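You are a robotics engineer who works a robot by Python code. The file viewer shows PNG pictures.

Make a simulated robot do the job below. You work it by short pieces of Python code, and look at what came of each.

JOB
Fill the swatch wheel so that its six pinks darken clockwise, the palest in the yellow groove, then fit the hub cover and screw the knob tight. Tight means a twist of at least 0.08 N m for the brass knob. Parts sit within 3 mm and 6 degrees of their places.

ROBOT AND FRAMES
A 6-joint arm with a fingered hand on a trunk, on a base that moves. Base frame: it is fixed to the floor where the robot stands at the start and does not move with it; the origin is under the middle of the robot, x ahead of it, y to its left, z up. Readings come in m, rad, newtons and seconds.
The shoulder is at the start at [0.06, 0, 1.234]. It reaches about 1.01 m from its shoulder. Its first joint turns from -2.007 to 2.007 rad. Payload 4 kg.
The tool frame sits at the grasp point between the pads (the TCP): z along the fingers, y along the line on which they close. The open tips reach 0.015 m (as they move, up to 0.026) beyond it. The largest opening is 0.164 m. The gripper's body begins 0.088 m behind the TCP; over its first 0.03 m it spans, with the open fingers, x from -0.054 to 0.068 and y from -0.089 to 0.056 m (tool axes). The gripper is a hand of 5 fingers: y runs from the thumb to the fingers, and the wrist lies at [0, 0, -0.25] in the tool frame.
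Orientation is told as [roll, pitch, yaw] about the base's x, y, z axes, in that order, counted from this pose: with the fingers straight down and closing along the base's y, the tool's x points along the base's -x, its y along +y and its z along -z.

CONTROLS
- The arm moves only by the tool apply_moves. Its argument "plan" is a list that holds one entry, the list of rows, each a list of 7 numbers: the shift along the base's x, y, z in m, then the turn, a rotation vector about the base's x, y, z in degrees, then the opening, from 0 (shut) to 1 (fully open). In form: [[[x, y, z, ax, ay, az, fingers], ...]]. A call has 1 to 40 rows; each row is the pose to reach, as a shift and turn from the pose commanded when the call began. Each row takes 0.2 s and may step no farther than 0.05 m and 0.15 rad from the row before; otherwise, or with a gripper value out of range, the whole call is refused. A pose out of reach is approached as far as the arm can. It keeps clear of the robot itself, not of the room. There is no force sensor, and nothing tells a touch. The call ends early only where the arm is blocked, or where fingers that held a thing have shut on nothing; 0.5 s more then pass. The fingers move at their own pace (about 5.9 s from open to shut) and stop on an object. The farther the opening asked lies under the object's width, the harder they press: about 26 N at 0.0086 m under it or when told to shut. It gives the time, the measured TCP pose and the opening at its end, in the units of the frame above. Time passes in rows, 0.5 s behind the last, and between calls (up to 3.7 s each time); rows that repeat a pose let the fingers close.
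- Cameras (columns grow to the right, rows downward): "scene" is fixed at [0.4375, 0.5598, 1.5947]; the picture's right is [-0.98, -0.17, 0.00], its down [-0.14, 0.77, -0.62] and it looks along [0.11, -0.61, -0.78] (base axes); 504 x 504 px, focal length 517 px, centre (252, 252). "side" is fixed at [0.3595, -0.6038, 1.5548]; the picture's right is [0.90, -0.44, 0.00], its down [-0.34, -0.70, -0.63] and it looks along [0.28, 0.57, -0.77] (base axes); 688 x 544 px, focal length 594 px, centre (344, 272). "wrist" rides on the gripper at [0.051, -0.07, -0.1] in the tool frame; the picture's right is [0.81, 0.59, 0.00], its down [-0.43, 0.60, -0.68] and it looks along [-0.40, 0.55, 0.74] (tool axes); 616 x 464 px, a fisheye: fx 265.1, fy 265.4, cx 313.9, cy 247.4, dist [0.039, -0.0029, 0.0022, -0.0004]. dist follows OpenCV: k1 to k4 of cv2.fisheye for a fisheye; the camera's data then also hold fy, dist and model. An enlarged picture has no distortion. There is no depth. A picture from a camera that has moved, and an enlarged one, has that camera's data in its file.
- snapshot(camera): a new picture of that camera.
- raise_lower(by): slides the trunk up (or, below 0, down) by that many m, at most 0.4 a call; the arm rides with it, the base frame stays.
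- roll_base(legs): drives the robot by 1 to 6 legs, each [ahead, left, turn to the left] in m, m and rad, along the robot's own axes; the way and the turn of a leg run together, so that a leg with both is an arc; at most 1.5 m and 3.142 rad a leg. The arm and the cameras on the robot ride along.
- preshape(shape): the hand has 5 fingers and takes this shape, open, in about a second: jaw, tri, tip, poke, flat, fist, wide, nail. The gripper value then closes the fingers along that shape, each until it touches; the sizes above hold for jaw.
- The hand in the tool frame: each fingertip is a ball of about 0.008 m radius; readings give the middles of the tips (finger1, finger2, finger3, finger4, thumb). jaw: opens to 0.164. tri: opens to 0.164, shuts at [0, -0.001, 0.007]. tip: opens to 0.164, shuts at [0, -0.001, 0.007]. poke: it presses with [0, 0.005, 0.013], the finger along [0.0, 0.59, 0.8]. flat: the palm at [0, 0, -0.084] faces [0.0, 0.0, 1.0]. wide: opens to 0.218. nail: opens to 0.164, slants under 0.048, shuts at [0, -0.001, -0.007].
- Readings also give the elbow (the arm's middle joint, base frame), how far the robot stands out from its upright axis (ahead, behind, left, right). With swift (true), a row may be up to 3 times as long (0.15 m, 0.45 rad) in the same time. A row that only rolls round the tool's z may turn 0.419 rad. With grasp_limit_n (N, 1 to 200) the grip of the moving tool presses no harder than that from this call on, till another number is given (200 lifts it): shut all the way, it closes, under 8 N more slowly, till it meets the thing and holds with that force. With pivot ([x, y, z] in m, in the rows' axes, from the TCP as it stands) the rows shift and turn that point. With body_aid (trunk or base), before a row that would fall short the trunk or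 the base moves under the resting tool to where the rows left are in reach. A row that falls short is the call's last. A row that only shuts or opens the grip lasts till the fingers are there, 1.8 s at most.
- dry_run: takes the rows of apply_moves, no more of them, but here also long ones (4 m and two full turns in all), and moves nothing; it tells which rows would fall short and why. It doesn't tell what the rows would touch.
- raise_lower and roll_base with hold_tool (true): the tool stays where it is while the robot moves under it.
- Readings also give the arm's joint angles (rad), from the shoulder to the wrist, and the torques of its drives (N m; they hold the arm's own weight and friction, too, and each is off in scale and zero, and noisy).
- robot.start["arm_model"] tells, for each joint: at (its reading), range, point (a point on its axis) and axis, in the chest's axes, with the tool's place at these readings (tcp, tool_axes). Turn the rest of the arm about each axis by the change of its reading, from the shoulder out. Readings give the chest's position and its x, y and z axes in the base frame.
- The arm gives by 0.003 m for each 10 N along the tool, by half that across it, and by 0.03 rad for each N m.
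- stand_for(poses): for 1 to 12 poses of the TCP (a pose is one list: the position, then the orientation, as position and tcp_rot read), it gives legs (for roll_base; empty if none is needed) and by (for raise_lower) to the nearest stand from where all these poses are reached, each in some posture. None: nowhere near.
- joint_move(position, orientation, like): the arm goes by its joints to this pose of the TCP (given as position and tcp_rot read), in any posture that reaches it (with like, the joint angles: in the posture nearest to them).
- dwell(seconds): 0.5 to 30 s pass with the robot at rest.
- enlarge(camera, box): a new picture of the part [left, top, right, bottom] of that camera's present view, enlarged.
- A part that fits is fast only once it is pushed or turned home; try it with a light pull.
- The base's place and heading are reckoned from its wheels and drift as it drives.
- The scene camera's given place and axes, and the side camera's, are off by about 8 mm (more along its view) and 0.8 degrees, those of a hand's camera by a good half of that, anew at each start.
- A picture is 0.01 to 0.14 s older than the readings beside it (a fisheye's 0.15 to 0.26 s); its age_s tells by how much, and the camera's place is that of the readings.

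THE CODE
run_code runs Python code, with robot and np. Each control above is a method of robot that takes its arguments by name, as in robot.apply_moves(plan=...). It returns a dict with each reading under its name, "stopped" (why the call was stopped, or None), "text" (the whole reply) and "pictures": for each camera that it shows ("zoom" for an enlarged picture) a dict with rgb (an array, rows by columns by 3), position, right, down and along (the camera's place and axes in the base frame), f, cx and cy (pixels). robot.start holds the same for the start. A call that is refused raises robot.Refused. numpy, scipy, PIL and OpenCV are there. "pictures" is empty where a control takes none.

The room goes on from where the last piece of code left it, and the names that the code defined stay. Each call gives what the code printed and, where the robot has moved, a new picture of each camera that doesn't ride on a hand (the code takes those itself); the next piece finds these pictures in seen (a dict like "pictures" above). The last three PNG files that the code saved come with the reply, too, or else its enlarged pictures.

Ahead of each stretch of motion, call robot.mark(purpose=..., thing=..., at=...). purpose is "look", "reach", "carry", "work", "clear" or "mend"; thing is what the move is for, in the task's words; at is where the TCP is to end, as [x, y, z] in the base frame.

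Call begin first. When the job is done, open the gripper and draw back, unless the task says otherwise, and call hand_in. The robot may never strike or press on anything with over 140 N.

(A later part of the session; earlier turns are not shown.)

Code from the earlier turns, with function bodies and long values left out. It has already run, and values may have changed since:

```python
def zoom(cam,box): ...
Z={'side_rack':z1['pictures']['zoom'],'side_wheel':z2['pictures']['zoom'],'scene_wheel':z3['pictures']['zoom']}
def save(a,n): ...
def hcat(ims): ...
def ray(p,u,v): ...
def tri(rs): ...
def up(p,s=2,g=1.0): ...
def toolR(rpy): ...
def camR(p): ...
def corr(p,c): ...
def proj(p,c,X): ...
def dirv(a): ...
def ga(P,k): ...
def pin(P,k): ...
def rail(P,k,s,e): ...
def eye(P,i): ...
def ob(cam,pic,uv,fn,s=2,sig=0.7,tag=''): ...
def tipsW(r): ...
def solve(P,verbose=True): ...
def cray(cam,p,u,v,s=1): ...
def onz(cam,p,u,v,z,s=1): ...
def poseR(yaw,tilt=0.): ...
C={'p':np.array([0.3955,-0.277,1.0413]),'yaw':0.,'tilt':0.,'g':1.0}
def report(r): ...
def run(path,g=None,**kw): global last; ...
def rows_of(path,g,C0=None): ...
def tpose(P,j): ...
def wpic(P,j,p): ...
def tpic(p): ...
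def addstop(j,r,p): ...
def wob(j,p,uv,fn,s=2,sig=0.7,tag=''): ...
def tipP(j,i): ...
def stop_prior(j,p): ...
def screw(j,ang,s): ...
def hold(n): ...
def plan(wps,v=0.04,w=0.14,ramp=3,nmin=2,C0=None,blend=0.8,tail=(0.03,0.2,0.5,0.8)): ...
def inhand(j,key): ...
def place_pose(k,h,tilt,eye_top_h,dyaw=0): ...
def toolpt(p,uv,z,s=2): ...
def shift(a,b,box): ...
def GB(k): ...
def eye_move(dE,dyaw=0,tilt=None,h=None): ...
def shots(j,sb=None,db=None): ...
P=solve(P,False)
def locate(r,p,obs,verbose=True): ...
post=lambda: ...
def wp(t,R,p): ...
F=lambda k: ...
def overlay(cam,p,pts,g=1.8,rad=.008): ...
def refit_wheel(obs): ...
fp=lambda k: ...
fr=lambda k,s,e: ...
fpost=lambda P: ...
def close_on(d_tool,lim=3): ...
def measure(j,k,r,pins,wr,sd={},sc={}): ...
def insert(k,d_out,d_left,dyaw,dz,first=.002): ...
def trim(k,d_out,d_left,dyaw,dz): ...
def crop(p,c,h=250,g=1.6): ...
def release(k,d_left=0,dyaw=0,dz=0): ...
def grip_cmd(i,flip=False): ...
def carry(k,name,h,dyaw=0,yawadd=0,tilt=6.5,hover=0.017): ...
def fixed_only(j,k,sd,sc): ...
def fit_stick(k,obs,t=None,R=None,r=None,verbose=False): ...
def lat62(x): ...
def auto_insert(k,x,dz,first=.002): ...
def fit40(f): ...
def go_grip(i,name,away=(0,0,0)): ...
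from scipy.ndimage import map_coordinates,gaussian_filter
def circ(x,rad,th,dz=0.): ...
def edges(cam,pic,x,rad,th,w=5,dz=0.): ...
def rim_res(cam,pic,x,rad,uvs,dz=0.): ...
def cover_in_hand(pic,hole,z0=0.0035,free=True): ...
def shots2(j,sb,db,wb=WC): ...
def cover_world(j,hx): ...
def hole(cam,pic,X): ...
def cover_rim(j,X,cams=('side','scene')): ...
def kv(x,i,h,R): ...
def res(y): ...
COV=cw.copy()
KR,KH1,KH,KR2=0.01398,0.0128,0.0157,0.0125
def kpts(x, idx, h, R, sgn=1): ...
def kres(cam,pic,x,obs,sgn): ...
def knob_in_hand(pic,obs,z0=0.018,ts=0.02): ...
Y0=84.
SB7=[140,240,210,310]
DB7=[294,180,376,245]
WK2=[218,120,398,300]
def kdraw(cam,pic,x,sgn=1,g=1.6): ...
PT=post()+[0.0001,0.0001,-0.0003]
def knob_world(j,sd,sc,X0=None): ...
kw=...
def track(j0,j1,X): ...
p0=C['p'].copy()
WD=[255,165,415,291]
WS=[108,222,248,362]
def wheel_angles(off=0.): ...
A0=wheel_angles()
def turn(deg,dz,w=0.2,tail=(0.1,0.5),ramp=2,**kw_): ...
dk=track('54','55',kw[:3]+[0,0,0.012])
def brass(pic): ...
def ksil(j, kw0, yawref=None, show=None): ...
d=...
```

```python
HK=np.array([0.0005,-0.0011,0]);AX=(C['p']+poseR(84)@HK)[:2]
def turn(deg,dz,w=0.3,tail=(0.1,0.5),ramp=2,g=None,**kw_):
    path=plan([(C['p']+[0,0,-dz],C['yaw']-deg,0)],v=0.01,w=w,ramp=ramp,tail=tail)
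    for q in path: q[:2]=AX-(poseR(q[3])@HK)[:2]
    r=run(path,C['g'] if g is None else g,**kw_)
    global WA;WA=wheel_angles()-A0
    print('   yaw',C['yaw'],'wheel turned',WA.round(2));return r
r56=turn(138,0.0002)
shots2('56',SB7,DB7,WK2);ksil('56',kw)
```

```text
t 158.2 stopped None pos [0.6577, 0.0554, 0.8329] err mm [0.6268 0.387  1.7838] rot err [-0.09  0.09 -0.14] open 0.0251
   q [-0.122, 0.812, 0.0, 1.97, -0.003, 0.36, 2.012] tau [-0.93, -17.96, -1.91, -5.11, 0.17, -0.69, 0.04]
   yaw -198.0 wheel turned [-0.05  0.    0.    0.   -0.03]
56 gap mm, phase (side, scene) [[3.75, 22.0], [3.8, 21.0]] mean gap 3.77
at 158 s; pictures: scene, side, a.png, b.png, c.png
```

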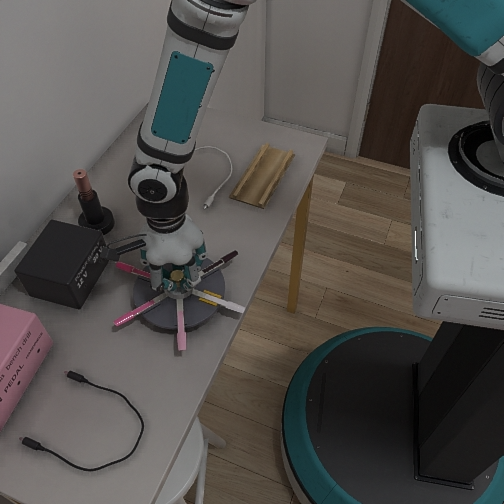

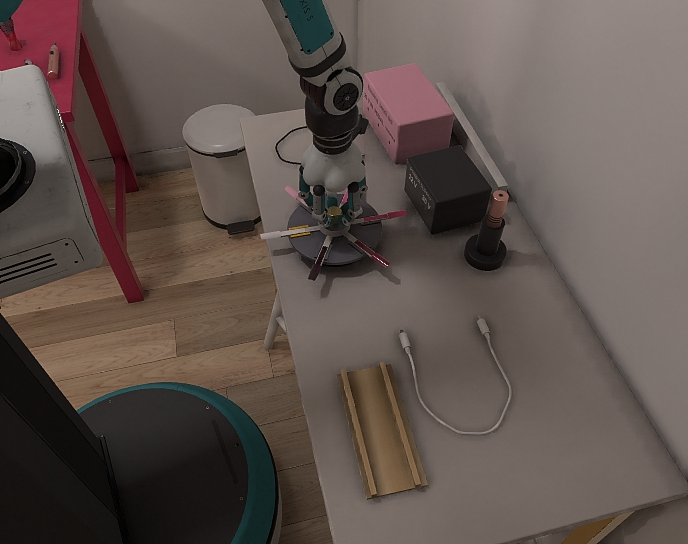

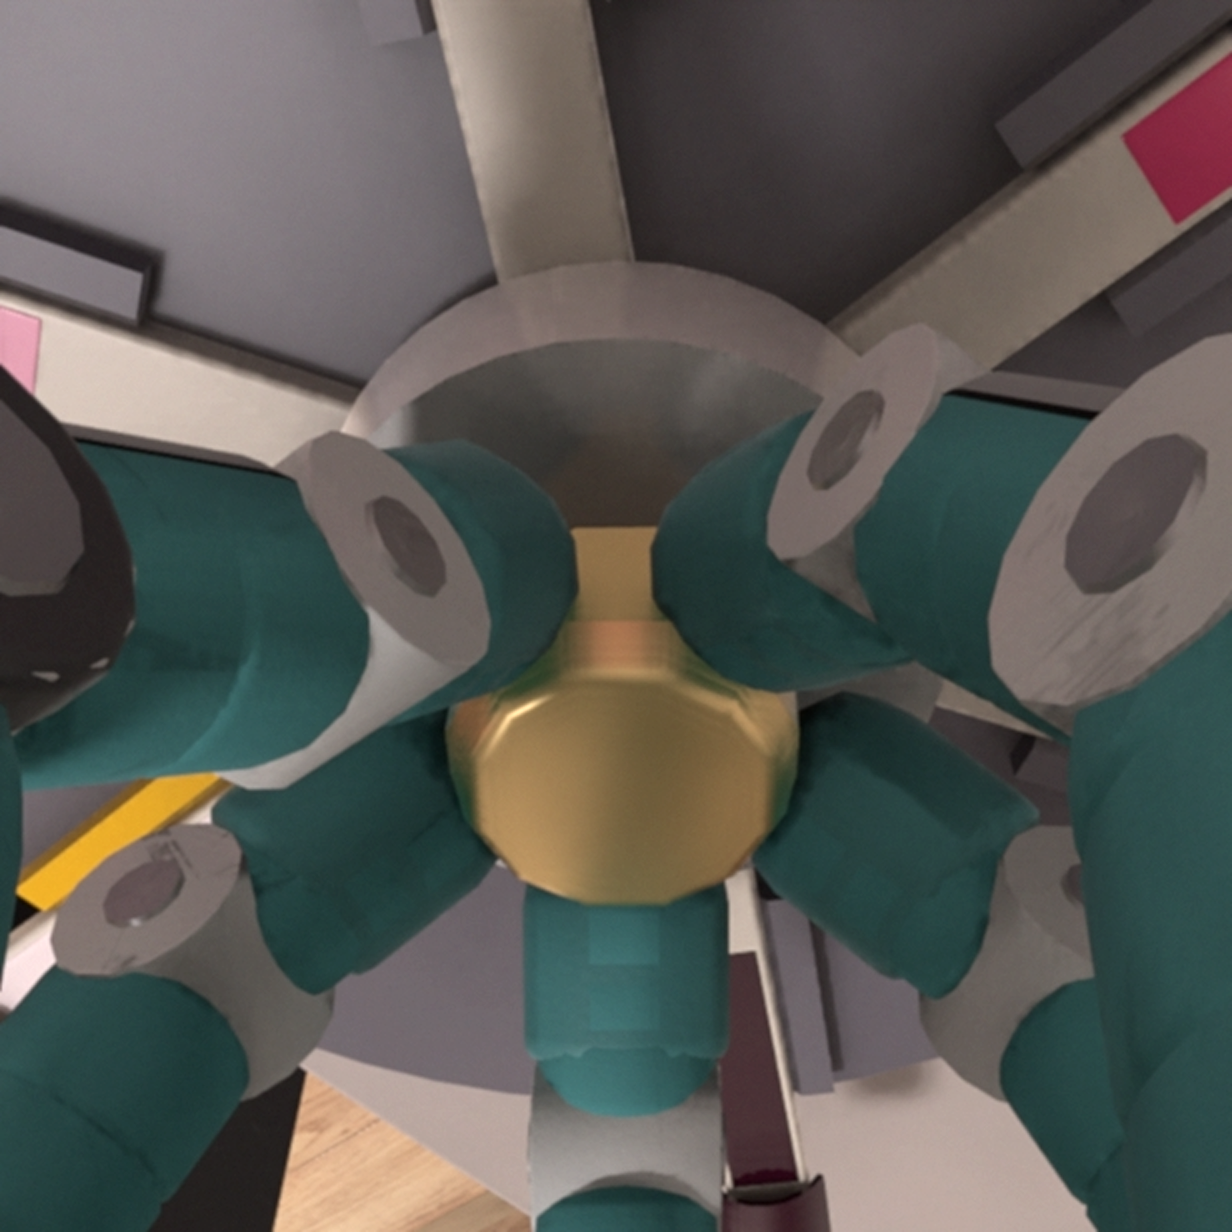

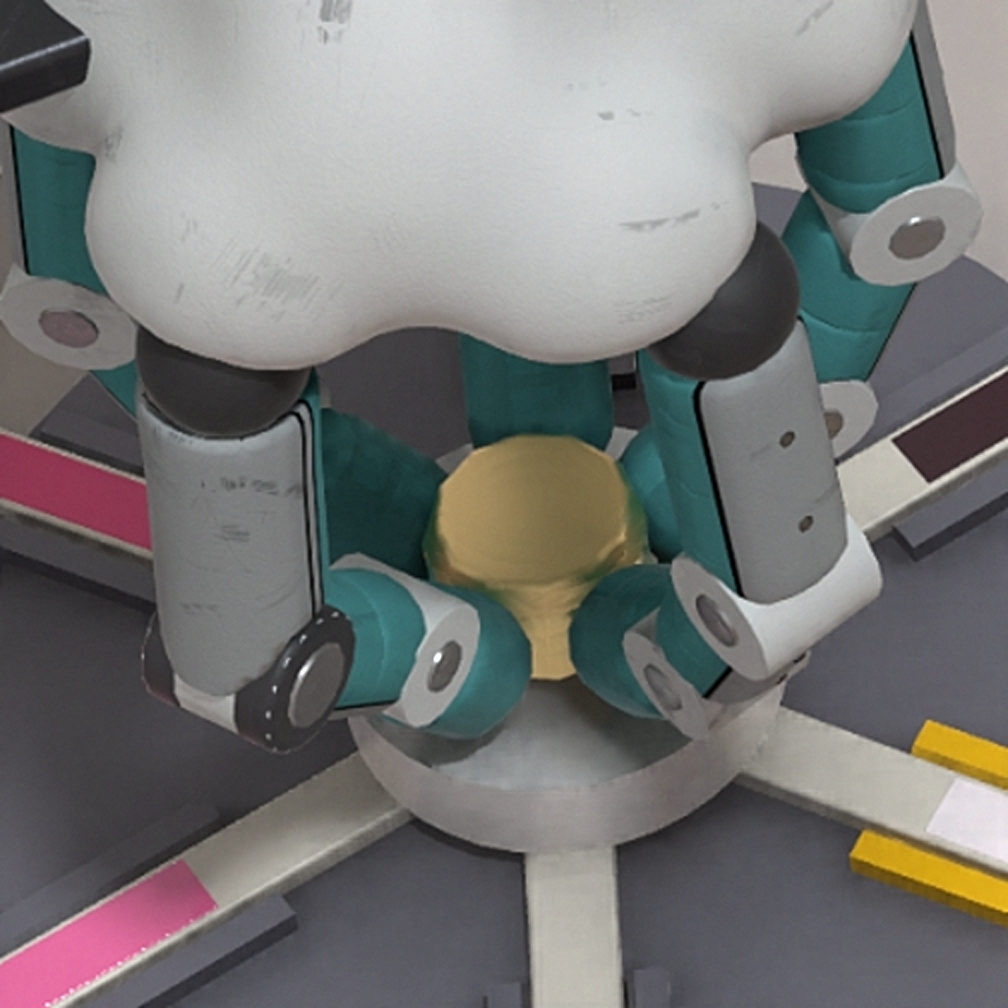

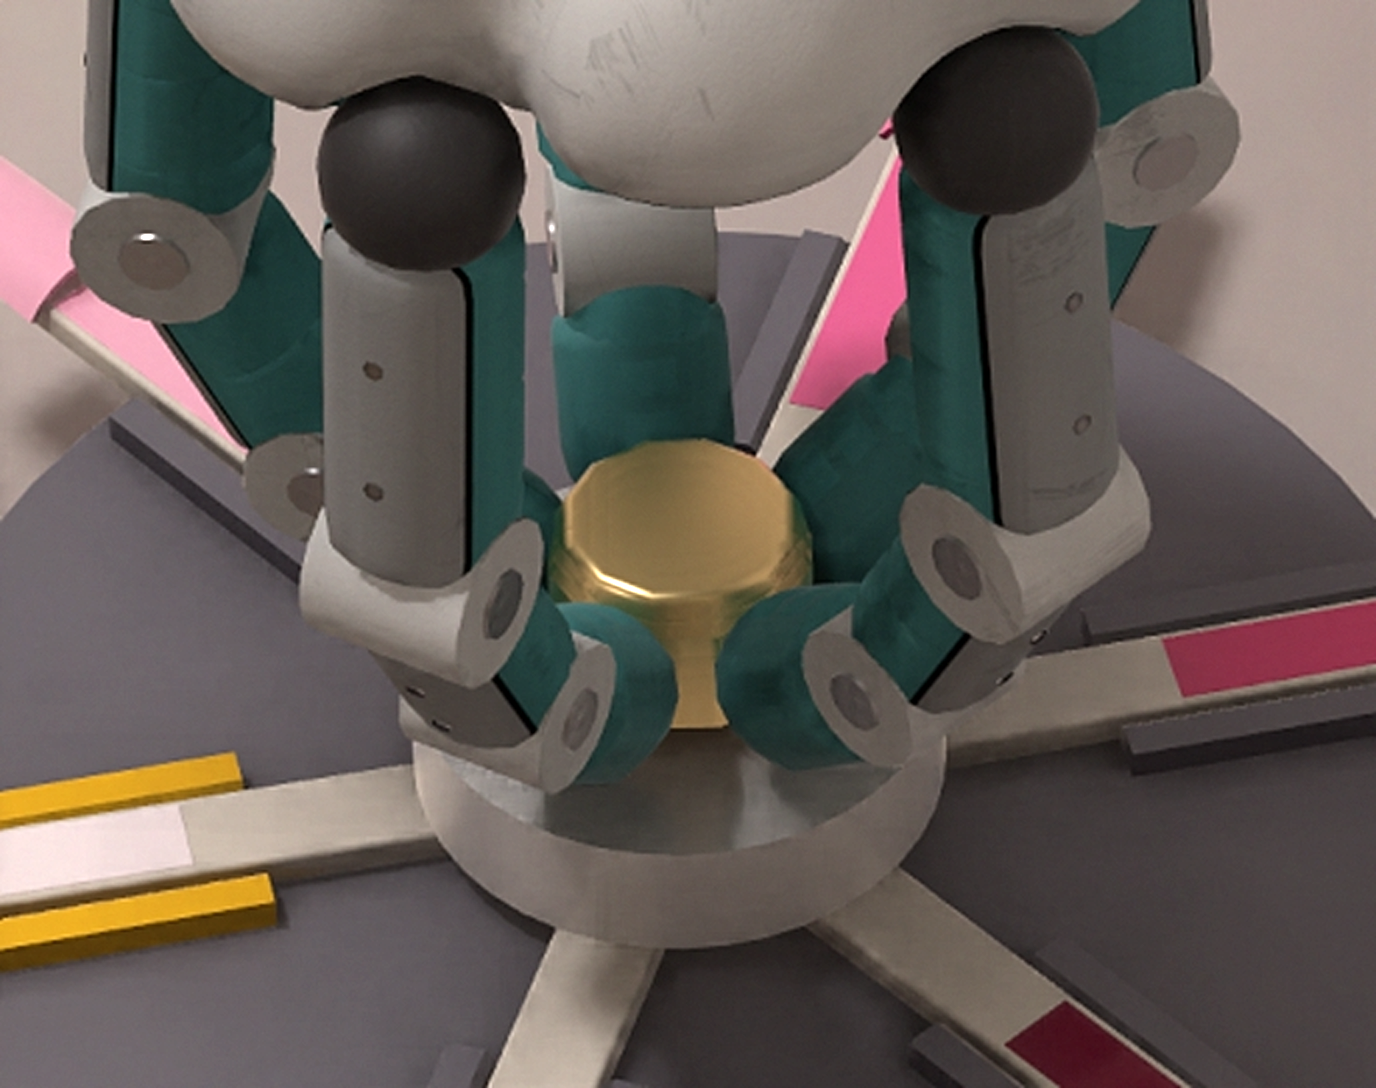

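```python
def peek(j):
    Z['scene'+j]=zoom('scene',SB7);Z['side'+j]=zoom('side',DB7);return ksil(j,kw)
r57=turn(54,0.0)
shots2('57',SB7,DB7,WK2);ksil('57',kw);print(r57['text'])
```

```text
t 159.6 stopped None pos [0.6575, 0.0586, 0.8336] err mm [0.812  2.5597 2.4838] rot err [ 0.07  0.14 -0.17] open 0.0251
   q [-0.122, 0.812, 0.0, 1.97, 0.005, 0.36, 2.946] tau [0.74, -17.86, -1.89, -5.01, -0.03, -0.58, 0.06]
   yaw -252.0 wheel turned [ 0.    0.    0.    0.   -0.03]
57 gap mm, phase (side, scene) [[3.65, 27.0], [3.75, 27.0]] mean gap 3.7
time_s: 159.6
position: [0.6575, 0.0586, 0.8336]
tcp_rot: [0.002, -0.002, 1.882]
opening: 0.0251
shape: jaw
fingertips: [[0.0182, -0.006, 0.0058], [0.0107, 0.0151, 0.0056], [-0.0096, 0.0138, 0.0051], [-0.0177, -0.006, 0.0062], [-0.0005, -0.0194, 0.0054]]
joint angles: [-0.122, 0.812, 0.0, 1.97, 0.005, 0.36, 2.946]
joint torques: [0.74, -17.86, -1.89, -5.01, -0.03, -0.58, 0.06]
elbow: [0.4795, 0.0349, 1.4478]
joints allow a turn about the tool's z of: [0.0, -5.934]
trunk travel left (down, up): [-0.762, 0.228]
robot x, y, heading: [0.1376, 0.0033, -0.006]
stands out: [0.63, 0.329, 0.308, 0.308]
chest position: [0.1395, 0.0029, 1.2334]
chest axes: [[1.0, -0.0026, -0.0009], [0.0026, 1.0, -0.0011], [0.0009, 0.0011, 1.0]]
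at 160 s; pictures: scene, side, a.png, b.png, c.png
```

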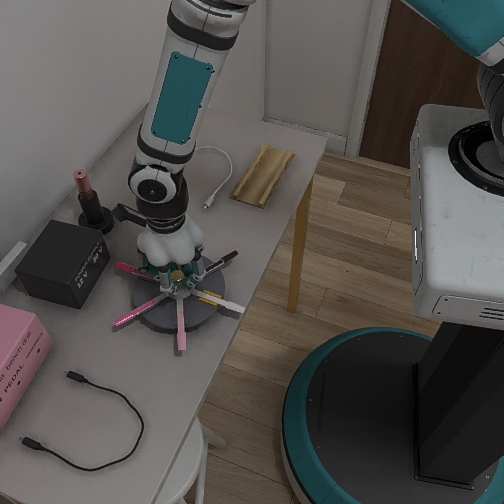

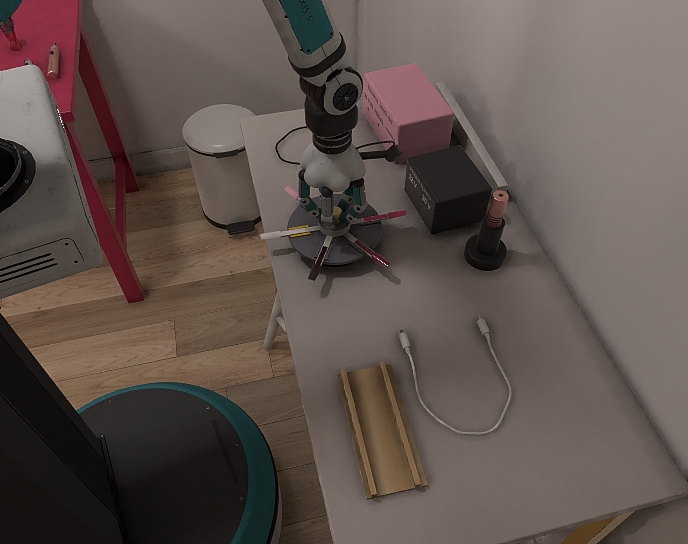

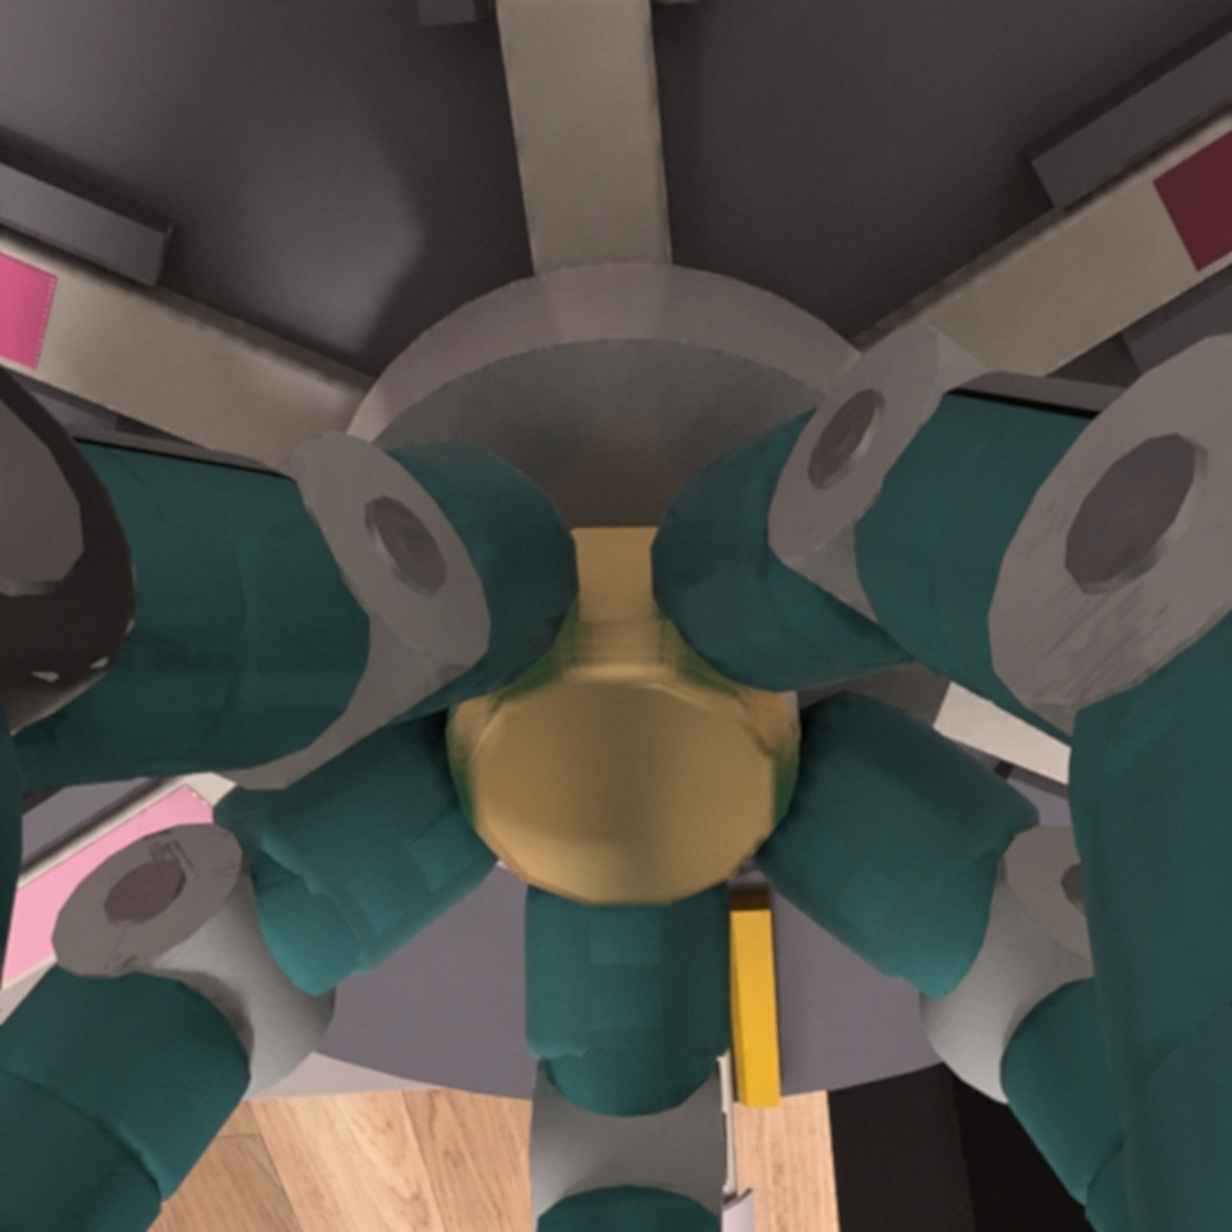

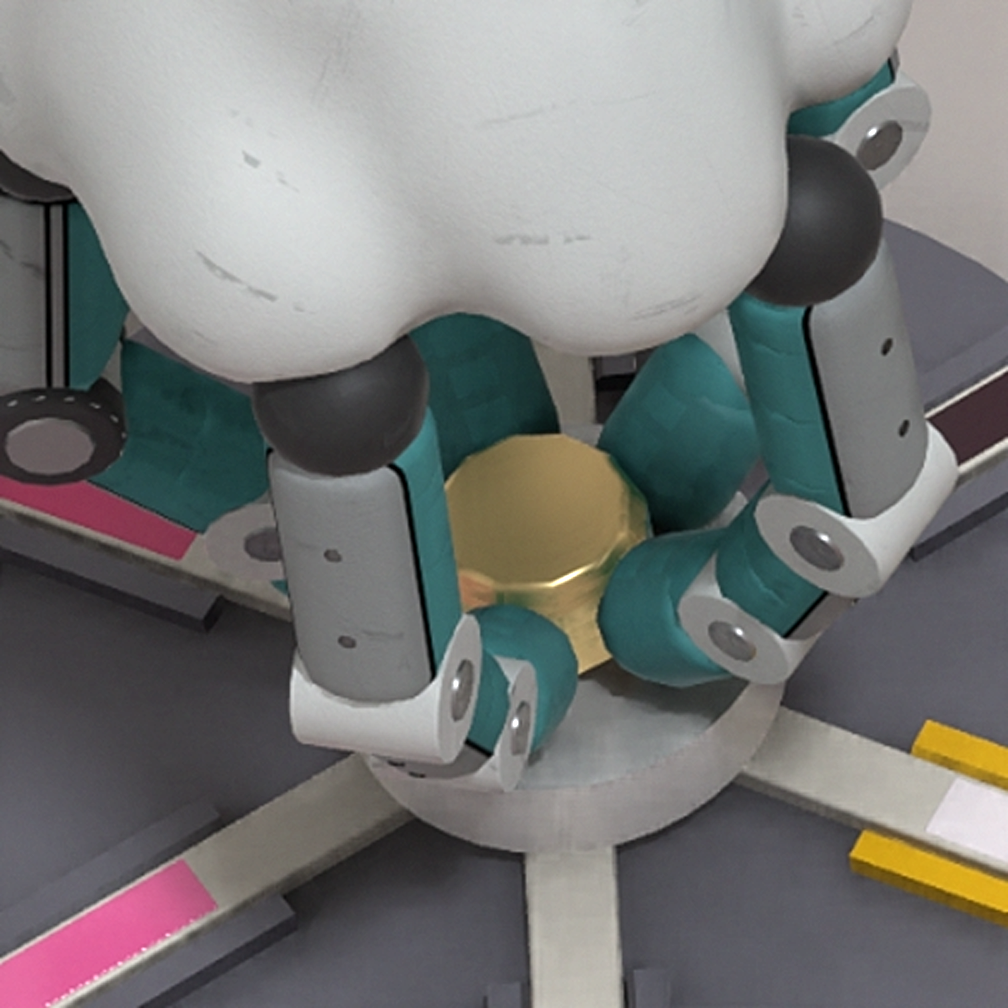

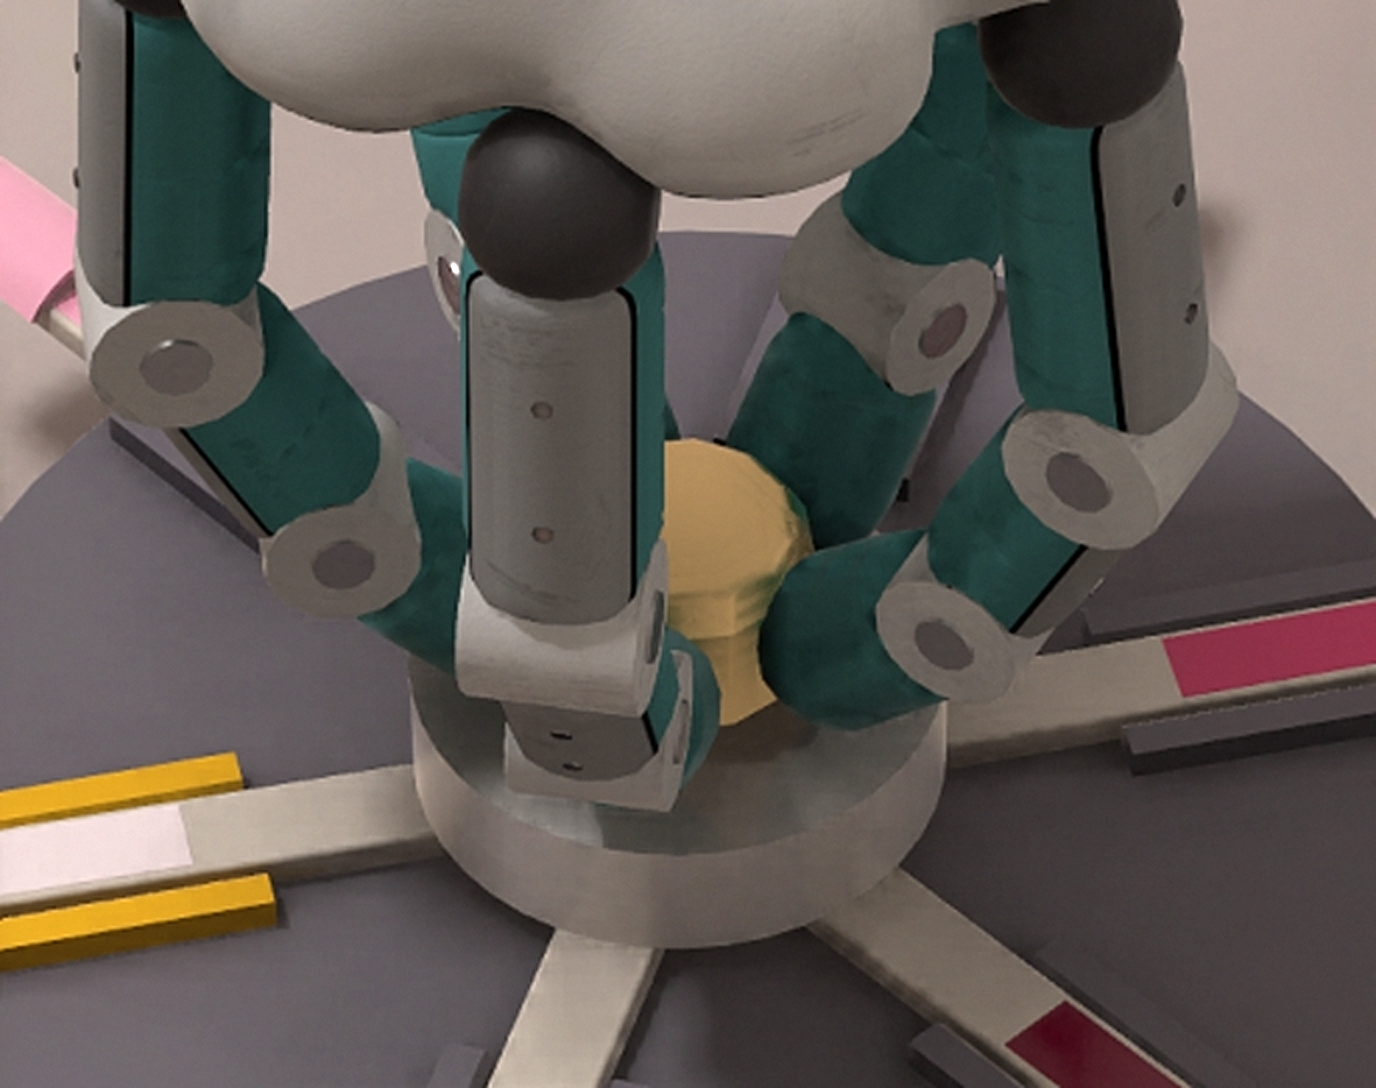

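```python
HK=np.array([0.0009,-0.0015,0]);AX=np.array([0.6575,0.0557]);TOT=336.
def onaxis(path):
    for q in path: q[:2]=AX-(poseR(q[3])@HK)[:2]
    return path
def regrip(gap,yaw=84.,lim=8):
    zg=COV[2]+gap+0.0168
    run(np.array([np.r_[C['p']+[0,0,0.0015],C['yaw'],0]]*2),0.225)
    back=onaxis(plan([(np.r_[C['p'][:2],zg+0.0008],yaw,0)],v=0.01,w=0.38,ramp=3,tail=(0.1,0.5)))
    cl=np.tile(back[-1],(7,1));cl[:,2]-=0.0004*np.arange(1,8)
    r=run(np.vstack([back,cl]),np.r_[np.full(len(back),0.225),np.zeros(7)],grasp_limit_n=lim)
    print('   wheel turned',(wheel_angles()-A0).round(2),r['fingertips']);return r
r58=regrip(0.0033)
shots2('58',SB7,DB7,WK2);ksil('58',kw)
```

```text
t 160.5 stopped None pos [0.658, 0.0577, 0.8322] err mm [ 1.312   1.6597 -0.4162] rot err [ 0.04  0.07 -0.28] open 0.0294
   q [-0.122, 0.812, 0.0, 1.972, 0.003, 0.356, 2.95] tau [0.47, -18.99, -1.89, -4.12, -0.05, -0.13, 0.09]
t 167.4 stopped None pos [0.6561, 0.0579, 0.8335] err mm [-0.0023  1.1481  0.693 ] rot err [ 0.08  0.16 -0.29] open 0.0259
   q [-0.124, 0.808, 0.0, 1.976, 0.009, 0.36, -2.918] tau [-1.41, -19.14, -2.02, -4.35, 0.32, -0.28, 0.04]
   wheel turned [ 0.    0.   -0.05  0.    0.03] [[0.0189, -0.0058, 0.0073], [0.0111, 0.014, 0.0058], [-0.0086, 0.0138, 0.0073], [-0.0174, -0.0053, 0.0058], [0.0, -0.0207, 0.005]]
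58 gap mm, phase (side, scene) [[3.6, 29.0], [3.7, 29.0]] mean gap 3.65
at 167 s; pictures: scene, side, a.png, b.png, c.png
```

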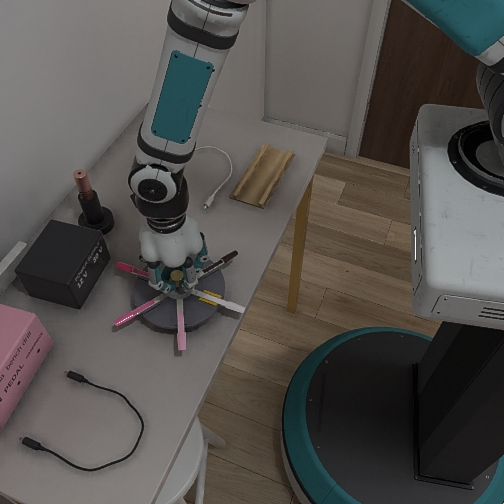

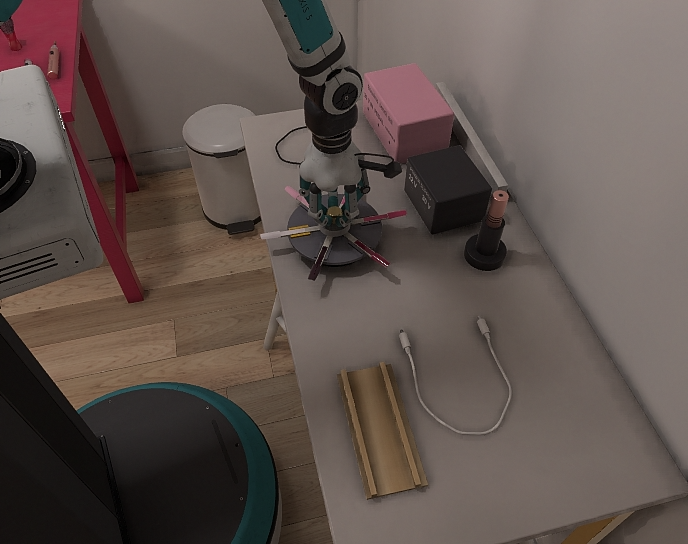

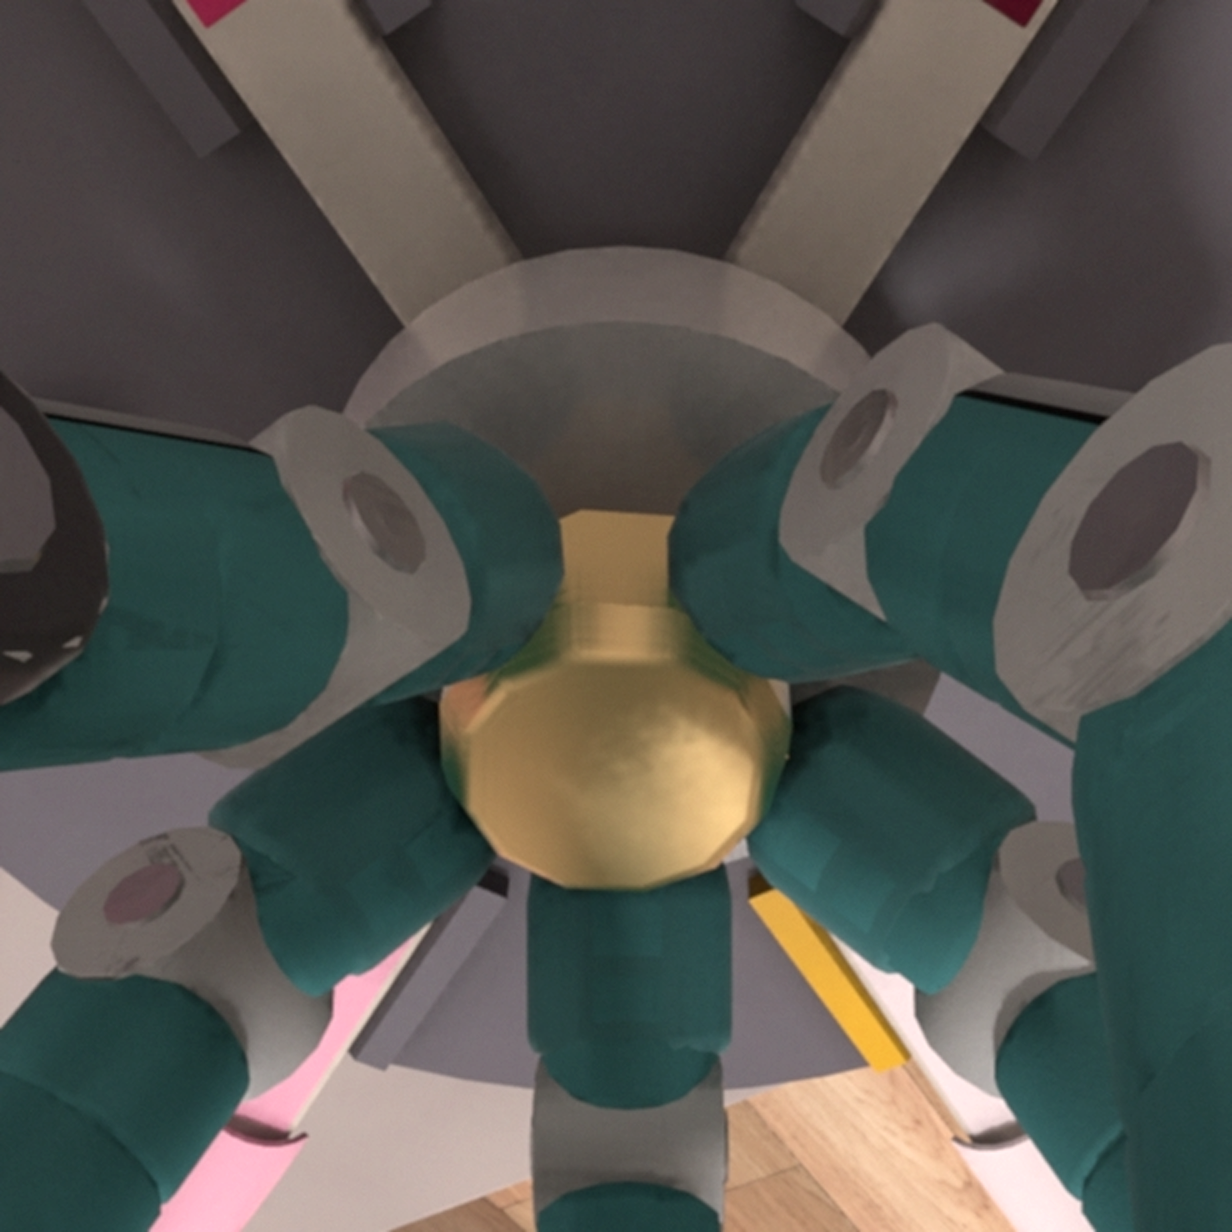

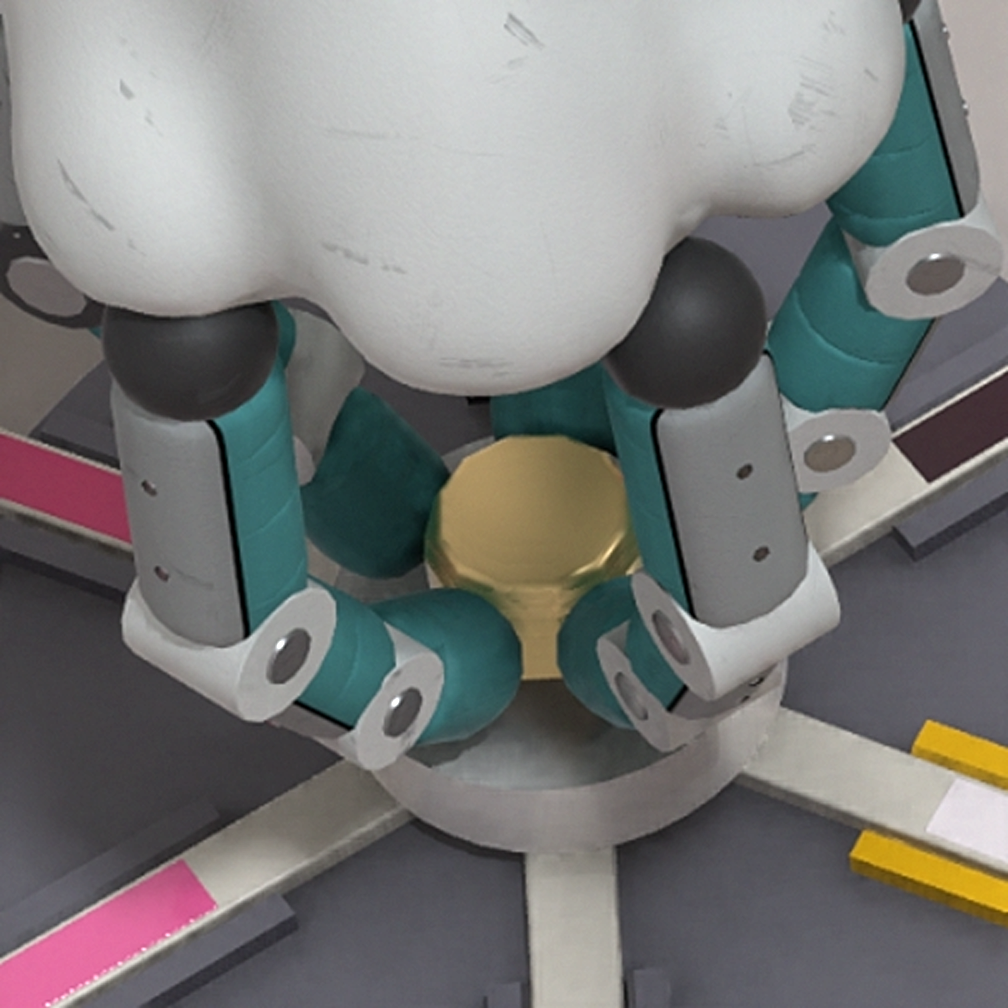

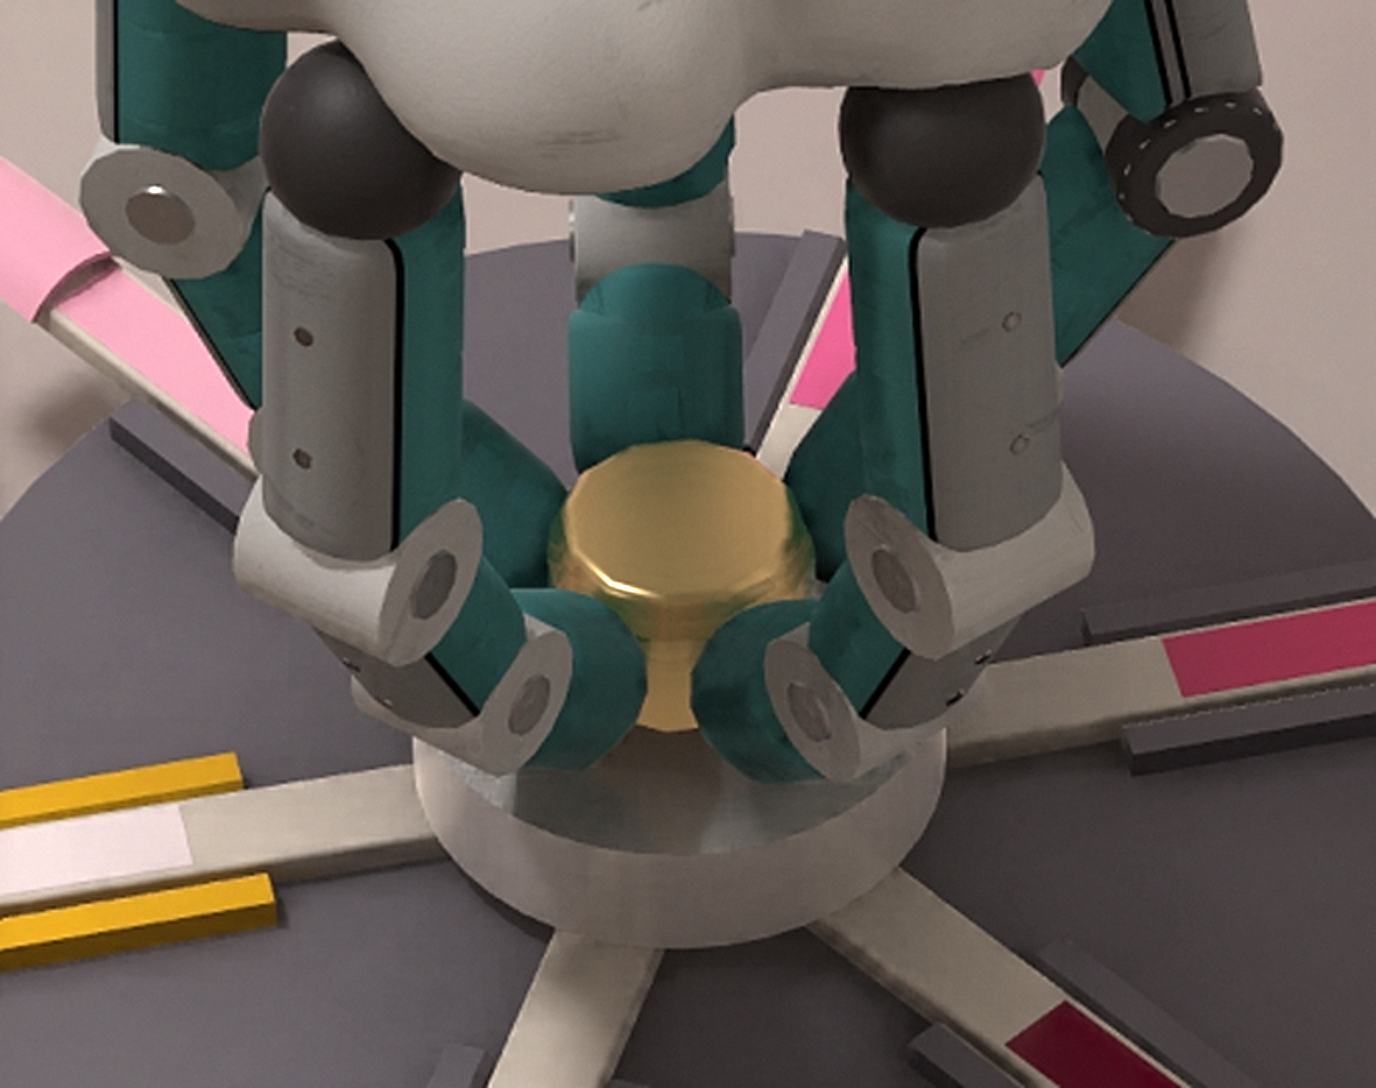

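```python
r59=turn(336,0.0017,w=0.33,ramp=3);TOT+=336
shots2('59',SB7,DB7,WK2);ksil('59',kw)
```

```text
t 171.9 stopped None pos [0.6566, 0.0569, 0.8329] err mm [0.8047 0.8076 1.793 ] rot err [-0.15 -0.11 -0.57] open 0.0263
   q [-0.124, 0.81, 0.0, 1.977, -0.009, 0.351, 2.965] tau [-1.2, -17.92, -1.93, -3.64, 0.2, -0.27, 0.06]
   yaw -252.0 wheel turned [ 0.    0.    0.    0.   -0.03]
59 gap mm, phase (side, scene) [[2.7, 22.0], [2.75, 24.0]] mean gap 2.72
at 172 s; pictures: scene, side, a.png, b.png, c.png
```

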